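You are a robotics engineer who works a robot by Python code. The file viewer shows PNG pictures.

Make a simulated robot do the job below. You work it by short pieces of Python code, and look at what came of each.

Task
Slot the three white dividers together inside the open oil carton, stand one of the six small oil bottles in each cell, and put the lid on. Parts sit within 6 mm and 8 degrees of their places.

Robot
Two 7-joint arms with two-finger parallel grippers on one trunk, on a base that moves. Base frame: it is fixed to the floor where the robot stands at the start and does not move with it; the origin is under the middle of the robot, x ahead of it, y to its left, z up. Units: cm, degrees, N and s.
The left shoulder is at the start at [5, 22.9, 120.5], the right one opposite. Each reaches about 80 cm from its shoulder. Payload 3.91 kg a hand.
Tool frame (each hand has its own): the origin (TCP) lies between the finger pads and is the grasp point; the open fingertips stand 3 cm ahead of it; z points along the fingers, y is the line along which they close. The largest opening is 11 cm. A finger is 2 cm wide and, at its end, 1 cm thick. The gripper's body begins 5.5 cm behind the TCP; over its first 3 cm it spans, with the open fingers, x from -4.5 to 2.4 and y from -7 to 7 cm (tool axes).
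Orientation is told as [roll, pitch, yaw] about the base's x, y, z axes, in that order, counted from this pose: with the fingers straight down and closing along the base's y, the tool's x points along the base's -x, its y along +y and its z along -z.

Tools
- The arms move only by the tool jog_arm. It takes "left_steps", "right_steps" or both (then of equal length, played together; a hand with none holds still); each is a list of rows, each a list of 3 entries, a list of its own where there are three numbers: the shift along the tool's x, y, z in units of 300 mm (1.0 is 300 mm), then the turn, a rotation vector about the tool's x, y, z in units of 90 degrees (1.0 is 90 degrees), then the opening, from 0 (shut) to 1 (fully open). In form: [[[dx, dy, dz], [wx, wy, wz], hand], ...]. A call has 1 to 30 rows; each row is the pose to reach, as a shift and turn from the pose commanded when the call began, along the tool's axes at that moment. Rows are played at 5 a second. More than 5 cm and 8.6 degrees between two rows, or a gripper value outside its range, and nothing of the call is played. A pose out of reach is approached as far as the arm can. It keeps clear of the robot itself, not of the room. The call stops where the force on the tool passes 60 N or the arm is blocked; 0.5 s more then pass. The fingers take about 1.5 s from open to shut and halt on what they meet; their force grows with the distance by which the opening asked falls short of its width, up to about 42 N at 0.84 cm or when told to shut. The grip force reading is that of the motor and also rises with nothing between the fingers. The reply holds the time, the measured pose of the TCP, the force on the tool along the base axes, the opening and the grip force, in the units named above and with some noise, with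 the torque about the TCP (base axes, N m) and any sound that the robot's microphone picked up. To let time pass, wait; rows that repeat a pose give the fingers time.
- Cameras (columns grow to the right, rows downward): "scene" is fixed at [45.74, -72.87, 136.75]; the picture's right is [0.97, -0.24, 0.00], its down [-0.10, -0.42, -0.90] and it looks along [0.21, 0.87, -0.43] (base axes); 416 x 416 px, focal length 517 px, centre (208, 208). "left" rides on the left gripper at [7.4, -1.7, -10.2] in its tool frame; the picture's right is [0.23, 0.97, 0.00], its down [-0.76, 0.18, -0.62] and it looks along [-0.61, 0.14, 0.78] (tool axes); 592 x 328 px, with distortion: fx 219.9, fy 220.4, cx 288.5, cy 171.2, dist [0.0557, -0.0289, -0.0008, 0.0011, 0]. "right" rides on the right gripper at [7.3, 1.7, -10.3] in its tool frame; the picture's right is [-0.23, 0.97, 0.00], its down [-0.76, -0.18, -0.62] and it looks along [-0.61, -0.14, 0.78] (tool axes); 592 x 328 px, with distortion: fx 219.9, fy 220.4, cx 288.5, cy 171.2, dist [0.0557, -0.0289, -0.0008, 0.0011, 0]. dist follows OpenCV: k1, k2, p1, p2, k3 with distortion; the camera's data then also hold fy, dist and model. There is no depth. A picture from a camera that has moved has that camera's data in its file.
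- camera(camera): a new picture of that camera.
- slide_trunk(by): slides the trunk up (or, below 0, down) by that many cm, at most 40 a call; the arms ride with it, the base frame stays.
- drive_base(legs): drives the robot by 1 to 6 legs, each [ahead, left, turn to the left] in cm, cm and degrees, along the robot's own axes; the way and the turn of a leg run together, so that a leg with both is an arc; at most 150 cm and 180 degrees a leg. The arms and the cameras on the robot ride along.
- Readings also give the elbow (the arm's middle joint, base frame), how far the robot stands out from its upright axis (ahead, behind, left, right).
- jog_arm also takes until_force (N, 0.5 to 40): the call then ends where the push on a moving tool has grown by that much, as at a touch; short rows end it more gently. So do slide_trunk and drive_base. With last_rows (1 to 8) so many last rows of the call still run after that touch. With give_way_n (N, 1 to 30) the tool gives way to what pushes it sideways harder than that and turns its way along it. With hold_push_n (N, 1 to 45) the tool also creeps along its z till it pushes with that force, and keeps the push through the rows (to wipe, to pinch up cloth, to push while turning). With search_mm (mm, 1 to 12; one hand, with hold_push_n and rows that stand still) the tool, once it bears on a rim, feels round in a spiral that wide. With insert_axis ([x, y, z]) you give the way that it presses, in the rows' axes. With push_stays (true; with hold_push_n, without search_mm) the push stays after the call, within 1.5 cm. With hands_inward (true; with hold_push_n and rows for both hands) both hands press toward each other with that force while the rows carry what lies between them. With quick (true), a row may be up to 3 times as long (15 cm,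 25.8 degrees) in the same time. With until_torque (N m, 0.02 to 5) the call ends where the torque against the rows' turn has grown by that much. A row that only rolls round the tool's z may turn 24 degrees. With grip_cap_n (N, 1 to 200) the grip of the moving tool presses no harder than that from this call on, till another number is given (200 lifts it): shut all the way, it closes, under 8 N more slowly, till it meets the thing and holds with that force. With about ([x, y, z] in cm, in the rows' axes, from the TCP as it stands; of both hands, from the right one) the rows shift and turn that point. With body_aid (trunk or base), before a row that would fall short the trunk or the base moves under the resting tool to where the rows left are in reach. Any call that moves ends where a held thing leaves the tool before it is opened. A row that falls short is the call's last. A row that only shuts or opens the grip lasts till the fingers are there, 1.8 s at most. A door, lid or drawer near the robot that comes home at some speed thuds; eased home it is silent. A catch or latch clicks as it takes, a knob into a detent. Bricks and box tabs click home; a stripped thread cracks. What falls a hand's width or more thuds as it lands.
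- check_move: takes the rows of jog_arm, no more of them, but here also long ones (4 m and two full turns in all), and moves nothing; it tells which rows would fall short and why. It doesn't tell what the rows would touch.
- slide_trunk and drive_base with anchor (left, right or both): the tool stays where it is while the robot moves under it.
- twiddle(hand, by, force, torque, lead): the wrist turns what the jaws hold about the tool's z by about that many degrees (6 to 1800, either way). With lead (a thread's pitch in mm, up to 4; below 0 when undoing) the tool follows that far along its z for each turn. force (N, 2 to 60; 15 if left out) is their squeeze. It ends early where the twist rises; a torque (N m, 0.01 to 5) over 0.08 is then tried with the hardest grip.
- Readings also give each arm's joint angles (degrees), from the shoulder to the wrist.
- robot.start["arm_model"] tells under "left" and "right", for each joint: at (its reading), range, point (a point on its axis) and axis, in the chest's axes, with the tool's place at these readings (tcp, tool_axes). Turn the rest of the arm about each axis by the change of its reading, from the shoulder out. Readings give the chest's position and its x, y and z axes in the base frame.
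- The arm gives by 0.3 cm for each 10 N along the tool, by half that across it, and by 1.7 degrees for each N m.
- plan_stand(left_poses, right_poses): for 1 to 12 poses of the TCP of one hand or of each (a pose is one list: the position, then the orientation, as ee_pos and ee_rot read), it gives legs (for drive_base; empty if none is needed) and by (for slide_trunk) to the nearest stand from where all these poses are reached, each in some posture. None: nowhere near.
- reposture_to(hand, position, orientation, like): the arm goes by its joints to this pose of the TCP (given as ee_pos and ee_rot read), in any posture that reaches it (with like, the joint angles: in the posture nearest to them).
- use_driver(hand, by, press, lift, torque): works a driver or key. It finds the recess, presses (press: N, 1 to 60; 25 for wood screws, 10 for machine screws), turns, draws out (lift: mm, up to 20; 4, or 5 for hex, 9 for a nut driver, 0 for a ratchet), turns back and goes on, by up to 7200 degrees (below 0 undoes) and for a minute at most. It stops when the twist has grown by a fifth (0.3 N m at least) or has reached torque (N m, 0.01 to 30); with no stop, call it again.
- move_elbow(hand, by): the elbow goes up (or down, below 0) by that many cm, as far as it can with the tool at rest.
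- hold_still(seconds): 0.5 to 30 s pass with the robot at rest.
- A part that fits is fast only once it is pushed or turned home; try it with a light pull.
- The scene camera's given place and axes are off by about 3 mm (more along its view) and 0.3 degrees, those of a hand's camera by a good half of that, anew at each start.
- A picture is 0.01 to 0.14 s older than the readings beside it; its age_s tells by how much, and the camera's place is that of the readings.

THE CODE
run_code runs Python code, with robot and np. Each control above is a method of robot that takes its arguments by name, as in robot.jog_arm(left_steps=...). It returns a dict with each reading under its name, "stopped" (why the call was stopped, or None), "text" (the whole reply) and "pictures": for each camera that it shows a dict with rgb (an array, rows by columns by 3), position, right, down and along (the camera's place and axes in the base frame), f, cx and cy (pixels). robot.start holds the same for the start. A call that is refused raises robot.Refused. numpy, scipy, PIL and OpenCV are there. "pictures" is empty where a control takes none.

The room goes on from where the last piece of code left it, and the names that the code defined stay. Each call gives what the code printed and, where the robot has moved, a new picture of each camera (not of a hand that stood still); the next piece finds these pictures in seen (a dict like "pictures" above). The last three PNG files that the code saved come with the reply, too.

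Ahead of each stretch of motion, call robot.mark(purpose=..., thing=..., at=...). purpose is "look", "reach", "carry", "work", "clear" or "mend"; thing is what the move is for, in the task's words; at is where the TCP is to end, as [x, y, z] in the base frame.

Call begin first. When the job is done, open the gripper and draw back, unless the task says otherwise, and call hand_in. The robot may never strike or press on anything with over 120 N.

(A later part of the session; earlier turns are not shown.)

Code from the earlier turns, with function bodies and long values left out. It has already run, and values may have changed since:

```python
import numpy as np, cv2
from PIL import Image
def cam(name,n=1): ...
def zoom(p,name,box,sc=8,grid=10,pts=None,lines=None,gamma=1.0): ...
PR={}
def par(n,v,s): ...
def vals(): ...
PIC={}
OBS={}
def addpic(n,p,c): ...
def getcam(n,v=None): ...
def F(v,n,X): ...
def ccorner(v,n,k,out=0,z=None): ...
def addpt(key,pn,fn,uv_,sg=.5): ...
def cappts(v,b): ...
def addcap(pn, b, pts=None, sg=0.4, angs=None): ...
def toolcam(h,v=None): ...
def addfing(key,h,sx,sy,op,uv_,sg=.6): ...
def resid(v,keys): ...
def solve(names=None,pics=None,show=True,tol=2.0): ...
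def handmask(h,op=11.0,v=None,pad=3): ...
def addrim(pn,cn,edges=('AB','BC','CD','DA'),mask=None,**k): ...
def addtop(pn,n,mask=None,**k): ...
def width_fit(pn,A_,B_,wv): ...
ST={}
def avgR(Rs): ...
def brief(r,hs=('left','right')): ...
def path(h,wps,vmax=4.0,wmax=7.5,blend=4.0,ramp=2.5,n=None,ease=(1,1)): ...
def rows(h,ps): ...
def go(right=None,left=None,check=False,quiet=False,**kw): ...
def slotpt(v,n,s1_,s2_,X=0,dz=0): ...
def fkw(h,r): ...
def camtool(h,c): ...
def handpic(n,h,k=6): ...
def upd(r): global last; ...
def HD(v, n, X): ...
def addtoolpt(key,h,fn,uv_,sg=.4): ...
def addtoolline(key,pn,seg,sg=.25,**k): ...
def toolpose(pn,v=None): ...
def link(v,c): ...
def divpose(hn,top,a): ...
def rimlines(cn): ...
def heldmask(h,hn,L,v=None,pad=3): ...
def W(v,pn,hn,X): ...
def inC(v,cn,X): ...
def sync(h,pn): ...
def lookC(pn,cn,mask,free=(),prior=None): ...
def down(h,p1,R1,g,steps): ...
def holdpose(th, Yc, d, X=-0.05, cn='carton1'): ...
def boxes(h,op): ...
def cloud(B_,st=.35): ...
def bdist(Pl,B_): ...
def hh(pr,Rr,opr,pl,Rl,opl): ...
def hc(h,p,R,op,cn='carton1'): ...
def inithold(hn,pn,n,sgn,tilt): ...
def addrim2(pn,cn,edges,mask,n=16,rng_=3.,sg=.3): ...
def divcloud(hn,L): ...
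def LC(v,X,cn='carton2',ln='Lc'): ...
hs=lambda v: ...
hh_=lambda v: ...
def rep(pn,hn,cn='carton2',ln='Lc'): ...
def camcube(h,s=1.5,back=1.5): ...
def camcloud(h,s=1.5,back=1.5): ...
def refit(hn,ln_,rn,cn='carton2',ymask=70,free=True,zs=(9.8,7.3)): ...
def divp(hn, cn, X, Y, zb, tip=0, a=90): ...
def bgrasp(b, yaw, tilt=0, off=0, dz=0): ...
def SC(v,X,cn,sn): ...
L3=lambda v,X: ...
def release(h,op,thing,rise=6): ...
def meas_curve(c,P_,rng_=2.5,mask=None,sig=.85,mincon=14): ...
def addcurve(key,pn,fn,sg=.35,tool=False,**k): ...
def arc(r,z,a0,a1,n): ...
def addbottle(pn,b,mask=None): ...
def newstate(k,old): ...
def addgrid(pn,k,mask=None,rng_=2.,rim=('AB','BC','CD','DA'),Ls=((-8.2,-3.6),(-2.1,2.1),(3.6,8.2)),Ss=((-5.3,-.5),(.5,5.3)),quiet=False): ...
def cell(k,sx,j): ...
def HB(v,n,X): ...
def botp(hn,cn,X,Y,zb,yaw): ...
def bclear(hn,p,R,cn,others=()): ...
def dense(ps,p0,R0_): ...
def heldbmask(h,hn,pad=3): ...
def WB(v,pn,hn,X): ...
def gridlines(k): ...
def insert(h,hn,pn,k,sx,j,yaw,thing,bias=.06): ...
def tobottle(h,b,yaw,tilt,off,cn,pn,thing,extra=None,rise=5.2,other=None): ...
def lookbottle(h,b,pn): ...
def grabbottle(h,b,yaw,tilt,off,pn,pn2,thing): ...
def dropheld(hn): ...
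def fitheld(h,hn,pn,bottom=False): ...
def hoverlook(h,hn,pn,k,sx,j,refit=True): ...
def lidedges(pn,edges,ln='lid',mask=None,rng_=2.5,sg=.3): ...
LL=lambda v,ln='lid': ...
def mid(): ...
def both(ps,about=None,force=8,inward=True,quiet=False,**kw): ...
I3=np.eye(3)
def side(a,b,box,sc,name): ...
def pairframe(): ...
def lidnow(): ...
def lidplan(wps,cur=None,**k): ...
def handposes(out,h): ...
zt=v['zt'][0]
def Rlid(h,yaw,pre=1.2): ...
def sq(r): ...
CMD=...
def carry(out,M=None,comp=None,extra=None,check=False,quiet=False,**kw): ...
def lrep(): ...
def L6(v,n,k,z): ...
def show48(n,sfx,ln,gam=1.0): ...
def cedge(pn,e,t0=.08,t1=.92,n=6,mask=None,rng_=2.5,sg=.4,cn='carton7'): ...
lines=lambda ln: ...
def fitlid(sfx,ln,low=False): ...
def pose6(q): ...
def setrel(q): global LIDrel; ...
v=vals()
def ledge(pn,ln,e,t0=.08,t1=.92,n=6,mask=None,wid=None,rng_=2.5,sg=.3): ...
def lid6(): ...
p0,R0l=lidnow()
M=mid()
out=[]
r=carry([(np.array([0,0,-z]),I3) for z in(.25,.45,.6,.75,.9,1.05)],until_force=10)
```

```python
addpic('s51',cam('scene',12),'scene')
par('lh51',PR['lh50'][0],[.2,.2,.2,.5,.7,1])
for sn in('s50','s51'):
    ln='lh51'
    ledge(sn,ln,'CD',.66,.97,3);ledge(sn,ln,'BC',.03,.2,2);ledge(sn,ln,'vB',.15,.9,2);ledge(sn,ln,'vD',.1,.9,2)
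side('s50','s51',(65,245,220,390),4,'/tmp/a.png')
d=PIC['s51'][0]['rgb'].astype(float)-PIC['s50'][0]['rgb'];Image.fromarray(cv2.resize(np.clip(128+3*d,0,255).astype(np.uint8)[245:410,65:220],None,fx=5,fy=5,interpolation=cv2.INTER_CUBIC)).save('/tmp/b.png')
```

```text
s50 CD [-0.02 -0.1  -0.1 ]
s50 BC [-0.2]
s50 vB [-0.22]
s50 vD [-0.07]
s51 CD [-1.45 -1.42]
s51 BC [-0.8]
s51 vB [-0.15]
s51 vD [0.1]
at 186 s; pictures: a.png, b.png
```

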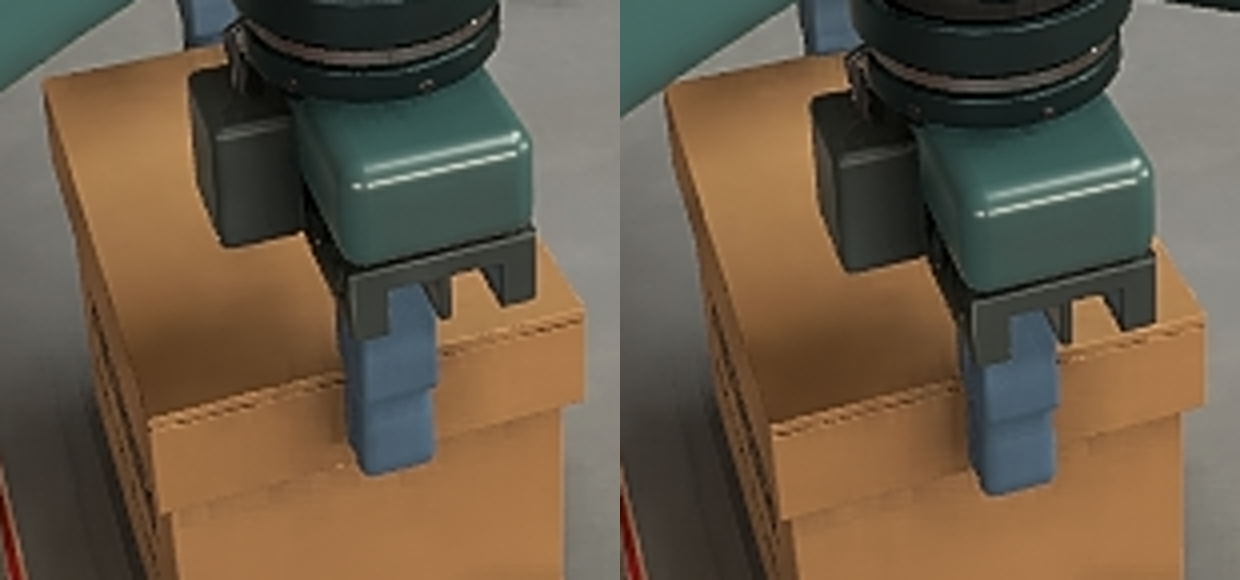

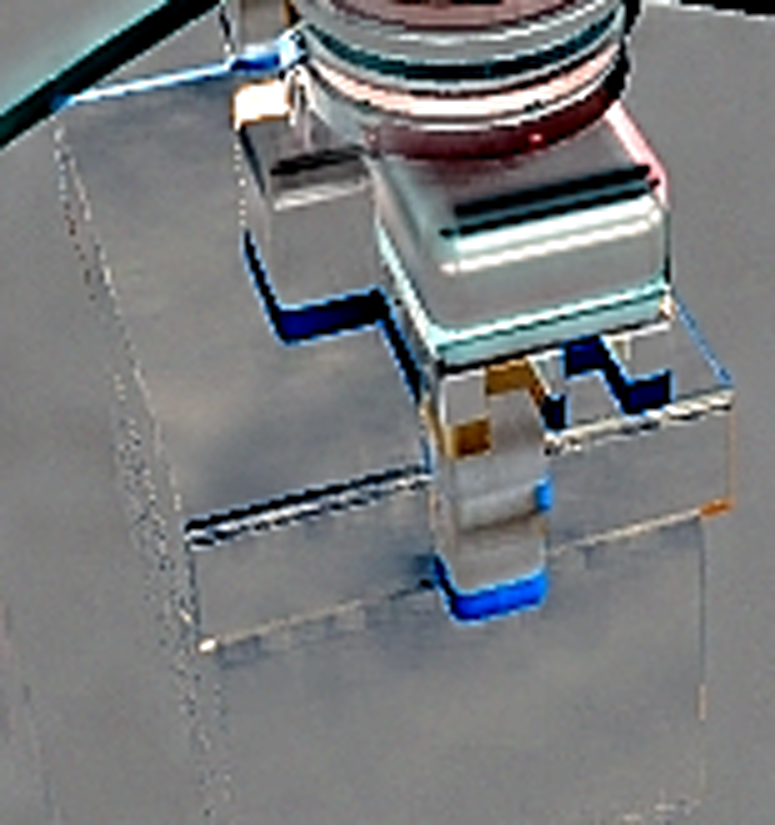

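```python
handpic('l51','left',10);handpic('r51','right',10)
for k in [k for k in OBS if k[0]=='s51']:OBS.pop(k)
par('lh51',PR['lh50'][0]-[0,0,.17,0,0,0],[.2,.2,.2,.5,.7,1])
fitlid('51','lh51')
solve(['lh51','n_l51','n_r51'],pics=['l51','r51','s51'],show=['lh51','n_l51','n_r51'],tol=1.5)
v=vals();pts=[L6(v,'lh51',k,z) for k in 'ABCD' for z in(0,None)]
zoom(getcam('s51'),'/tmp/a.png',(165,305,220,360),sc=16,grid=5,pts=pts)
zoom(getcam('s51'),'/tmp/b.png',(90,335,145,390),sc=16,grid=5,pts=pts)
zoom(getcam('s48'),'/tmp/c.png',(165,280,220,335),sc=16,grid=5,pts=[L6(v,'lh48',k,z) for k in 'ABCD' for z in(0,None)]+[ccorner(v,'carton7','B',.15)])
```

```text
r51 BC [1.08 1.13 1.05 1.1  1.03 1.05 1.1  1.1 ]
r51 AB [0.3 0.4]
r51 BCb [1.15 1.38 1.35]
r51 CD [-1.05 -0.95 -0.9 ]
r51 DA []
r51 carton ABb [0.3  0.43 0.3  0.45 0.4 ]
r51 carton BCb [0.03 0.28 0.43 0.43 0.4  0.48]
l51 CD [-1.95 -1.2  -1.4 ]
l51 BC [0.05 0.05]
l51 DAb []
l51 DA [-1.5 -1.6]
s51 CD [-0.42 -0.4 ]
s51 BC [-0.2]
s51 vB [-0.15]
s51 ABb []
s51 ABb [0.3]
s51 vD [0.1]
s51 carton vB [ 0.05 -0.17]
s51 carton ABb []
s51 carton vD [0.03]
lh51 [ 0.06 -0.06  9.89  0.1  -0.31  0.03] +- [0.02 0.03 0.03 0.2  0.21 0.1 ]
n_l51 [ 0.07 -0.01 -0.01 -0.01 -0.11 -0.  ] +- [0.03 0.04 0.04 0.13 0.14 0.13]
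n_r51 [-0.    0.01  0.04 -0.    0.03  0.08] +- [0.04 0.04 0.03 0.08 0.09 0.1 ]
cost 4.5 n 43 bad []
at 186 s; pictures: a.png, b.png, c.png
```

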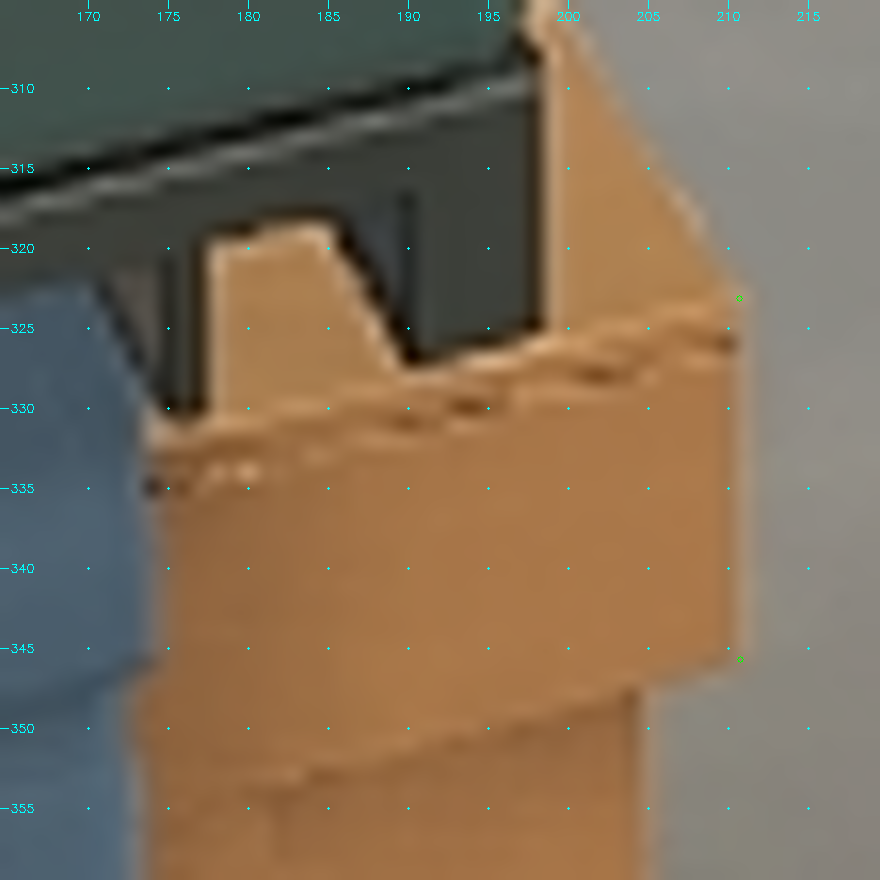

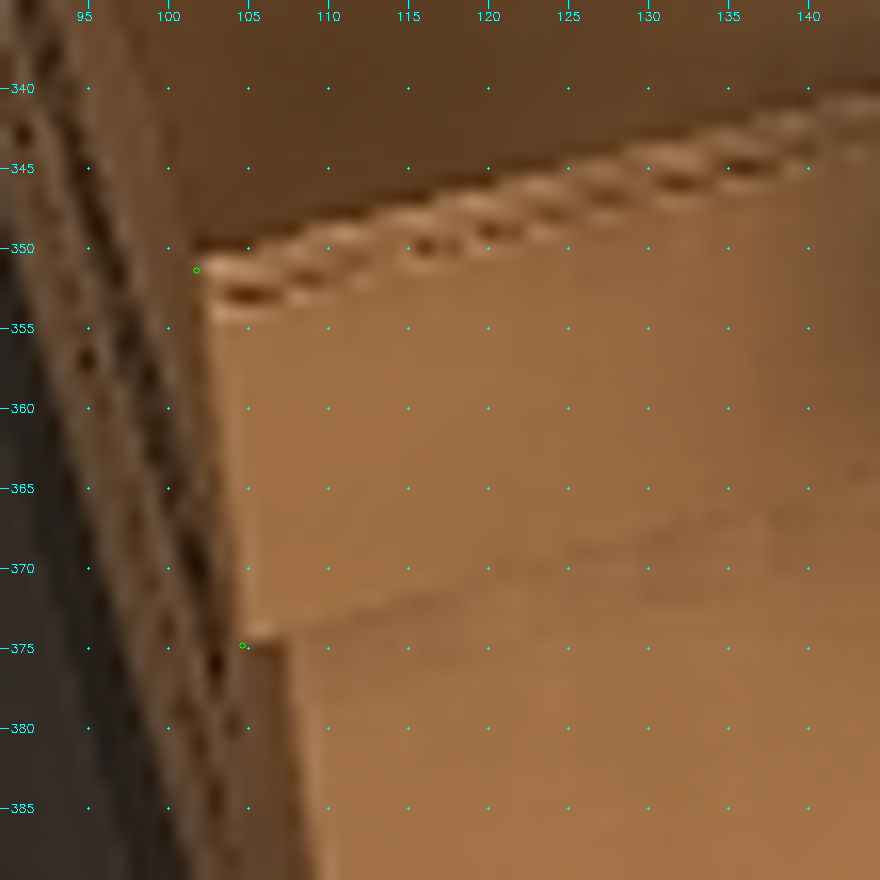

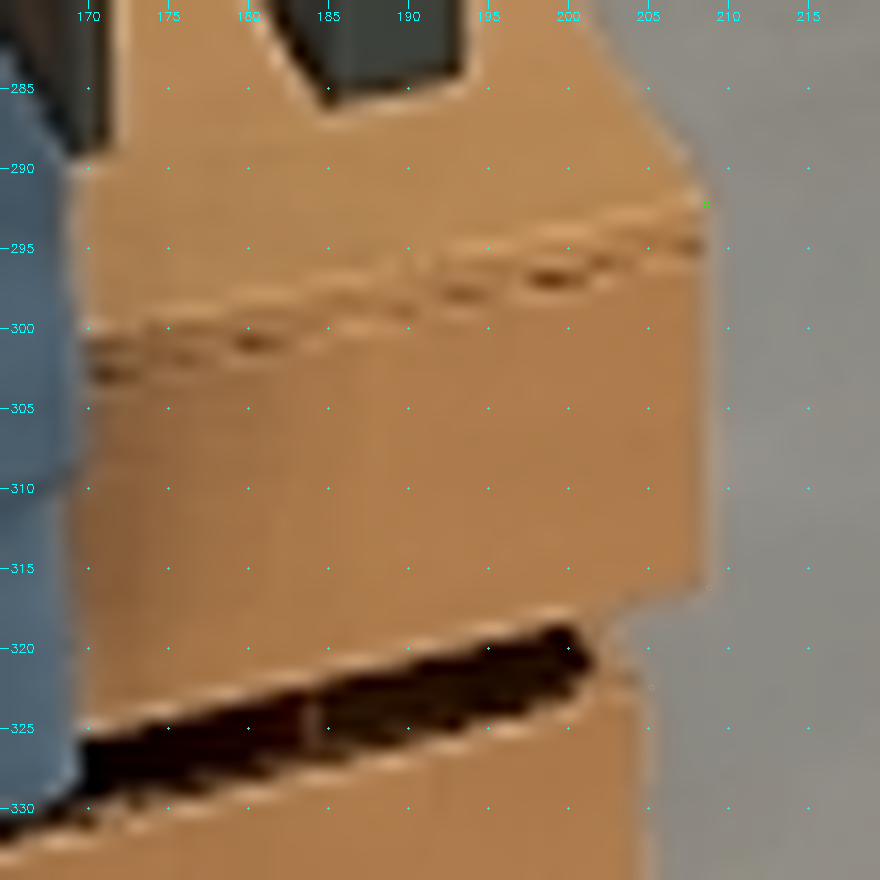

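```python
P={}
for h,s in(('right',-1),('left',1)):
    q=inC(v,'carton7',ST[h]['p'])
    P[h]=path(h,[(F(v,'carton7',q+[0,s*1.2,0.6]),None,0,0.7),(F(v,'carton7',q+[-0.5,s*3.2,5.5]),None,0,2.2),(F(v,'carton7',q+[-4,s*7.5,13]),None,1.0,1.6)],blend=2,n=13)
for a,b in zip(P['right'],P['left']):print(inC(v,'carton7',a[0]).round(1),inC(v,'carton7',b[0]).round(1),round(a[2],2))
c=go(right=P['right'],left=P['left'],check=True)
if 'every row is in reach' in c['text']:
    robot.mark(purpose='clear',thing='lid',at=P['right'][-1][0].tolist())
    r=go(right=P['right'],left=P['left'])
```

```text
[  0.2 -10.3  13.4] [ 0.  10.1 13.4] 0.0
[  0.2 -10.7  13.6] [ 0.  10.4 13.6] 0.0
[  0.1 -11.3  14.2] [-0.  11.1 14.1] 0.0
[ -0.  -12.   15.5] [-0.1 11.8 15.5] 0.0
[ -0.2 -12.8  17.4] [-0.3 12.5 17.3] 0.0
[ -0.5 -13.5  19. ] [-0.7 13.3 18.9] 0.05
[ -1.1 -14.3  20.4] [-1.2 14.  20.4] 0.21
[ -1.7 -15.   21.7] [-1.8 14.8 21.6] 0.38
[ -2.2 -15.7  22.9] [-2.4 15.5 22.9] 0.54
[ -2.8 -16.4  24.1] [-3.  16.2 24.1] 0.7
[ -3.4 -17.1  25.4] [-3.5 16.9 25.3] 0.87
[ -3.7 -17.6  26.1] [-3.9 17.3 26.1] 0.97
[ -3.8 -17.7  26.4] [-4.  17.4 26.3] 1.0
13 rows: every row is in reach
t 189.2 stopped None chest [8.44, 0.01, 121.37]
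left [ 43.48  -1.   111.22] [-0.06  0.52  8.78] F [0.1, 0.2, 0.4] M [-0.03, 0.0, 0.01] op 10.99 0.1 q [107.3, 15.1, -91.0, 106.9, -72.6, 88.4, -79.8] elb [42.36, 29.14, 130.34]
right [ 48.59 -35.7  111.13] [  -0.07   -0.21 -172.1 ] F [0.4, 0.2, 0.3] M [0.0, -0.02, -0.01] op 10.98 0.0 q [93.6, 72.6, -77.9, 109.4, -83.5, 104.4, 29.8] elb [24.75, -51.96, 122.55]
  > left joints allow a turn about the tool's z of: [90.0, -300.0]
  > right joints allow a turn about the tool's z of: [140.0, -200.0]
at 189 s; pictures: scene, right, left
```

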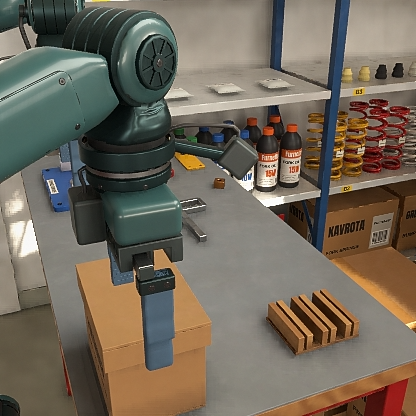

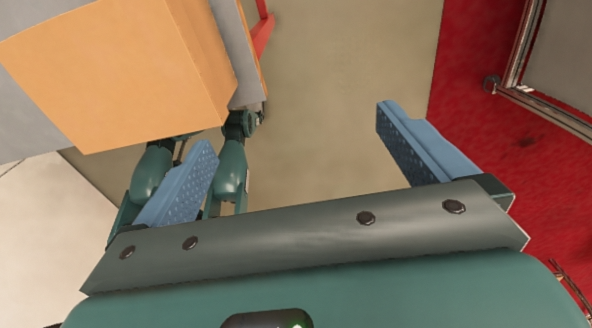

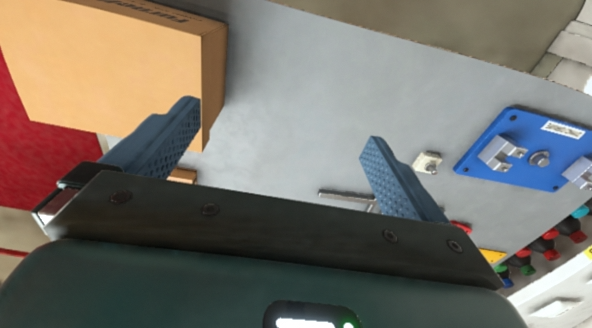

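```python
handpic('l52','left',10);handpic('r52','right',10);addpic('s52',cam('scene',12),'scene')
par('lh52',[0.05,-0.06,10.05,0,0,0],[.2,.2,.2,.7,.7,1]);ln='lh52'
ledge('s52',ln,'CD',.7,.97,3);ledge('s52',ln,'BC',.03,.55,4);ledge('s52',ln,'vB',.15,.9,2);ledge('s52',ln,'vD',.1,.9,2)
ledge('r52',ln,'CD',.05,.95,6);ledge('r52',ln,'DA',.05,.95,6);ledge('r52',ln,'BC',.55,.95,3)
ledge('l52',ln,'BC',.62,.95,3);ledge('l52',ln,'AB',.4,.95,4);ledge('l52',ln,'CD',.45,.95,4)
solve([ln,'n_l52','n_r52'],pics=['l52','r52','s52'],show=[ln],tol=2)
v=vals();print('top corners above table',[round(L6(v,ln,k,None)[2]-zt,2) for k in 'ABCD'])
a=robot.start['pictures']['scene']['rgb'];b=PIC['s52'][0]['rgb']
Image.fromarray(cv2.resize(np.hstack([a,b]),None,fx=2,fy=2,interpolation=cv2.INTER_CUBIC)).save('/tmp/a.png')
zoom(getcam('l52'),'/tmp/b.png',(0,0,592,328),sc=2,grid=0,pts=[L6(v,ln,k,None) for k in 'ABCD'])
a=robot.start['pictures']['left']['rgb'];Image.fromarray(cv2.resize(a,None,fx=2,fy=2,interpolation=cv2.INTER_CUBIC)).save('/tmp/c.png')
```

```text
s52 CD [0.6  0.63 0.6 ]
s52 BC [0.65 0.65 0.6  0.6 ]
s52 vB [-0.12 -0.17]
s52 vD [-0.1]
r52 CD [-0.55 -0.55 -0.45 -0.47]
r52 DA [-0.62 -0.62 -0.42 -0.45 -0.6 ]
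r52 BC [1.65 1.58]
l52 BC []
l52 AB [2.48 2.33 2.38 2.35]
l52 CD [-1.7  -1.82 -1.85]
lh52 [ 0.05 -0.15 10.19 -0.01  0.06 -0.03] +- [0.02 0.04 0.03 0.15 0.27 0.12]
cost 6.1 n 28 bad []
top corners above table [np.float64(13.52), np.float64(13.51), np.float64(13.5), np.float64(13.51)]
at 189 s; pictures: a.png, b.png, c.png
```

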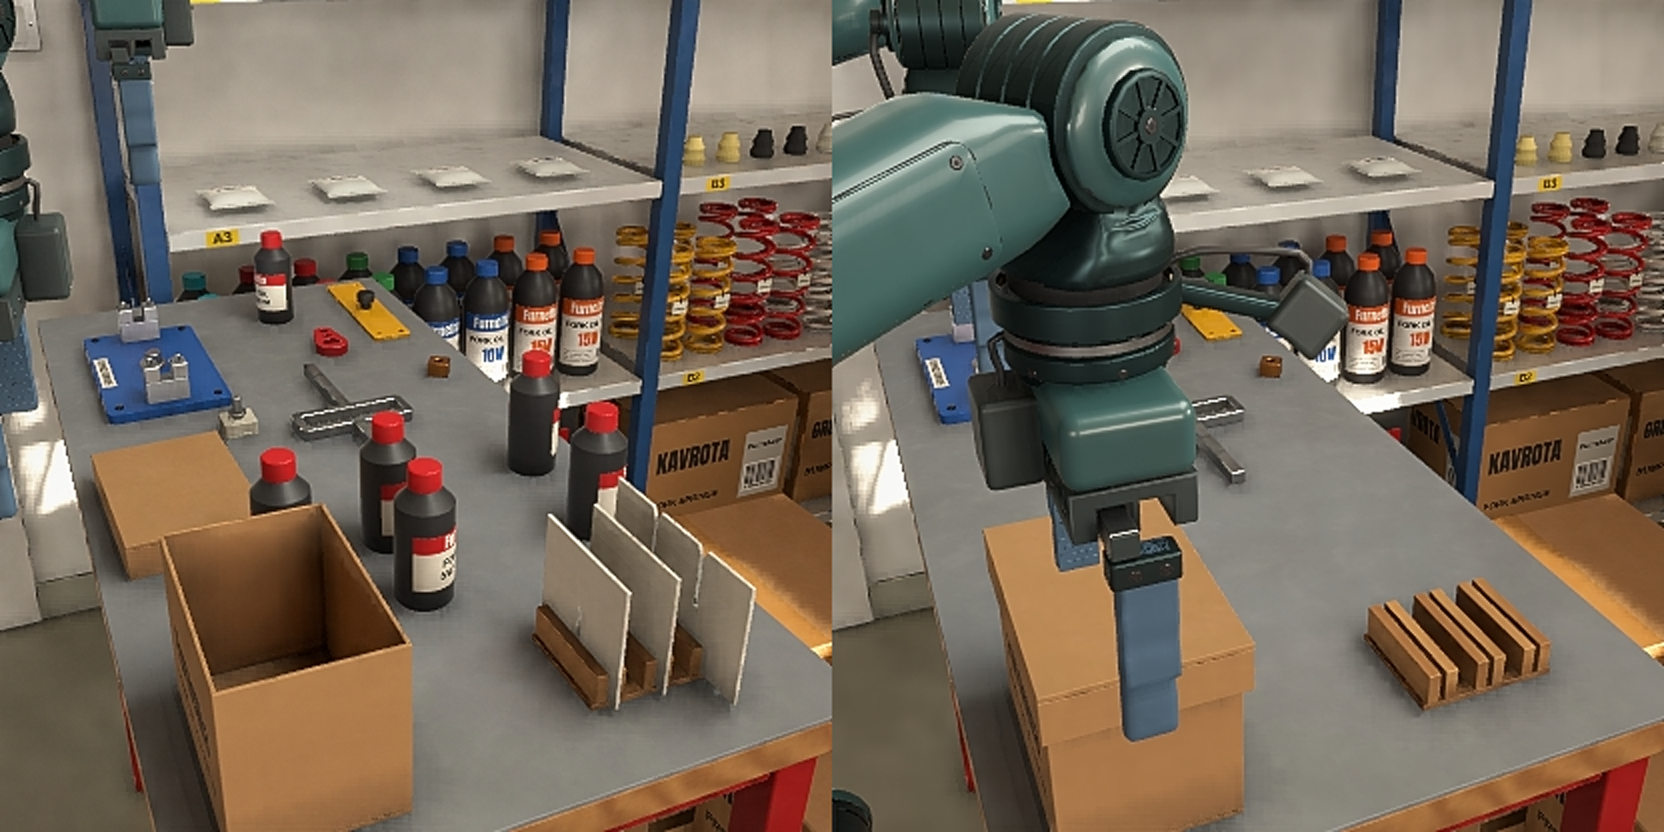

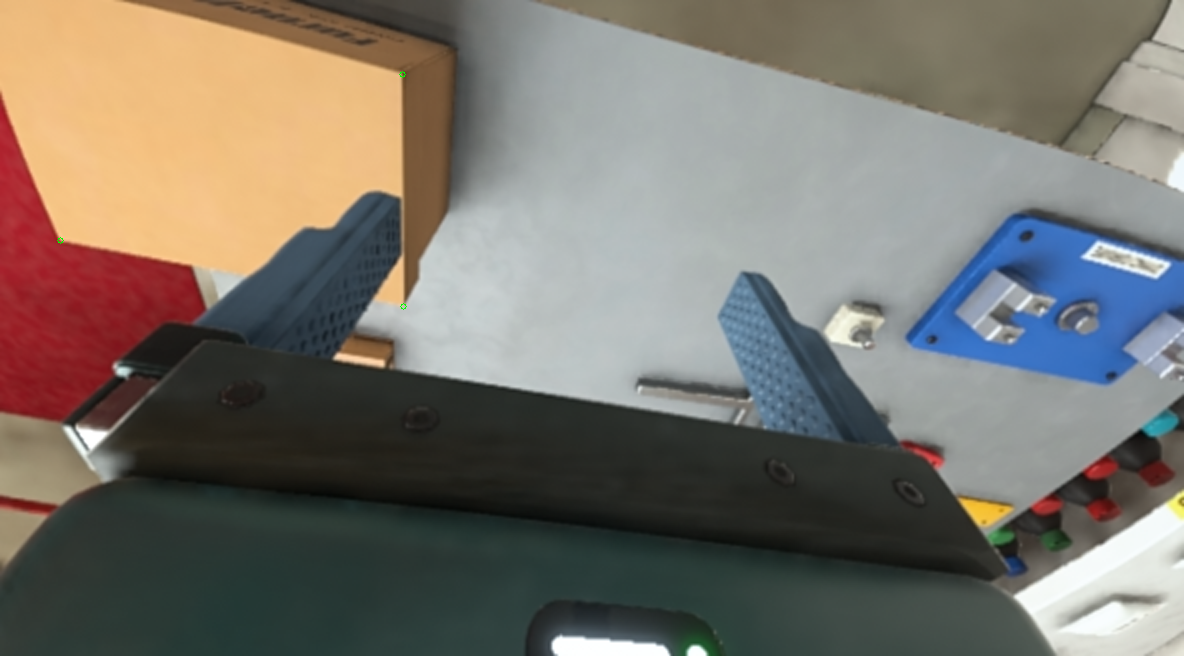

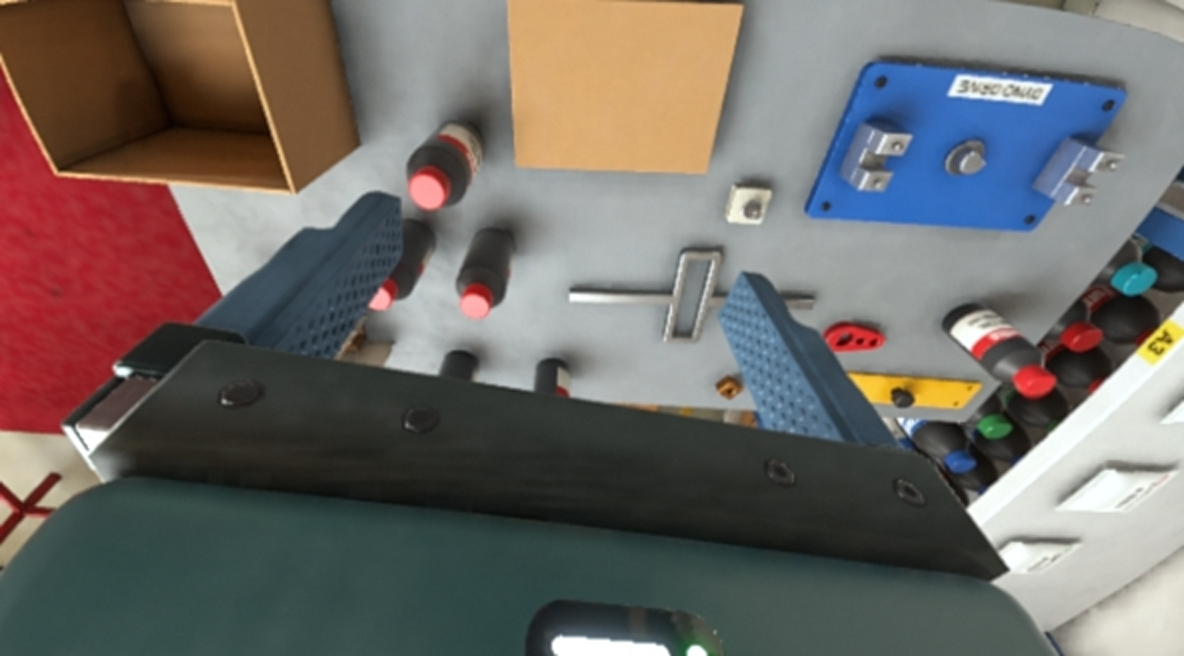

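Request:
hand_in()

```text
Handed in.
```

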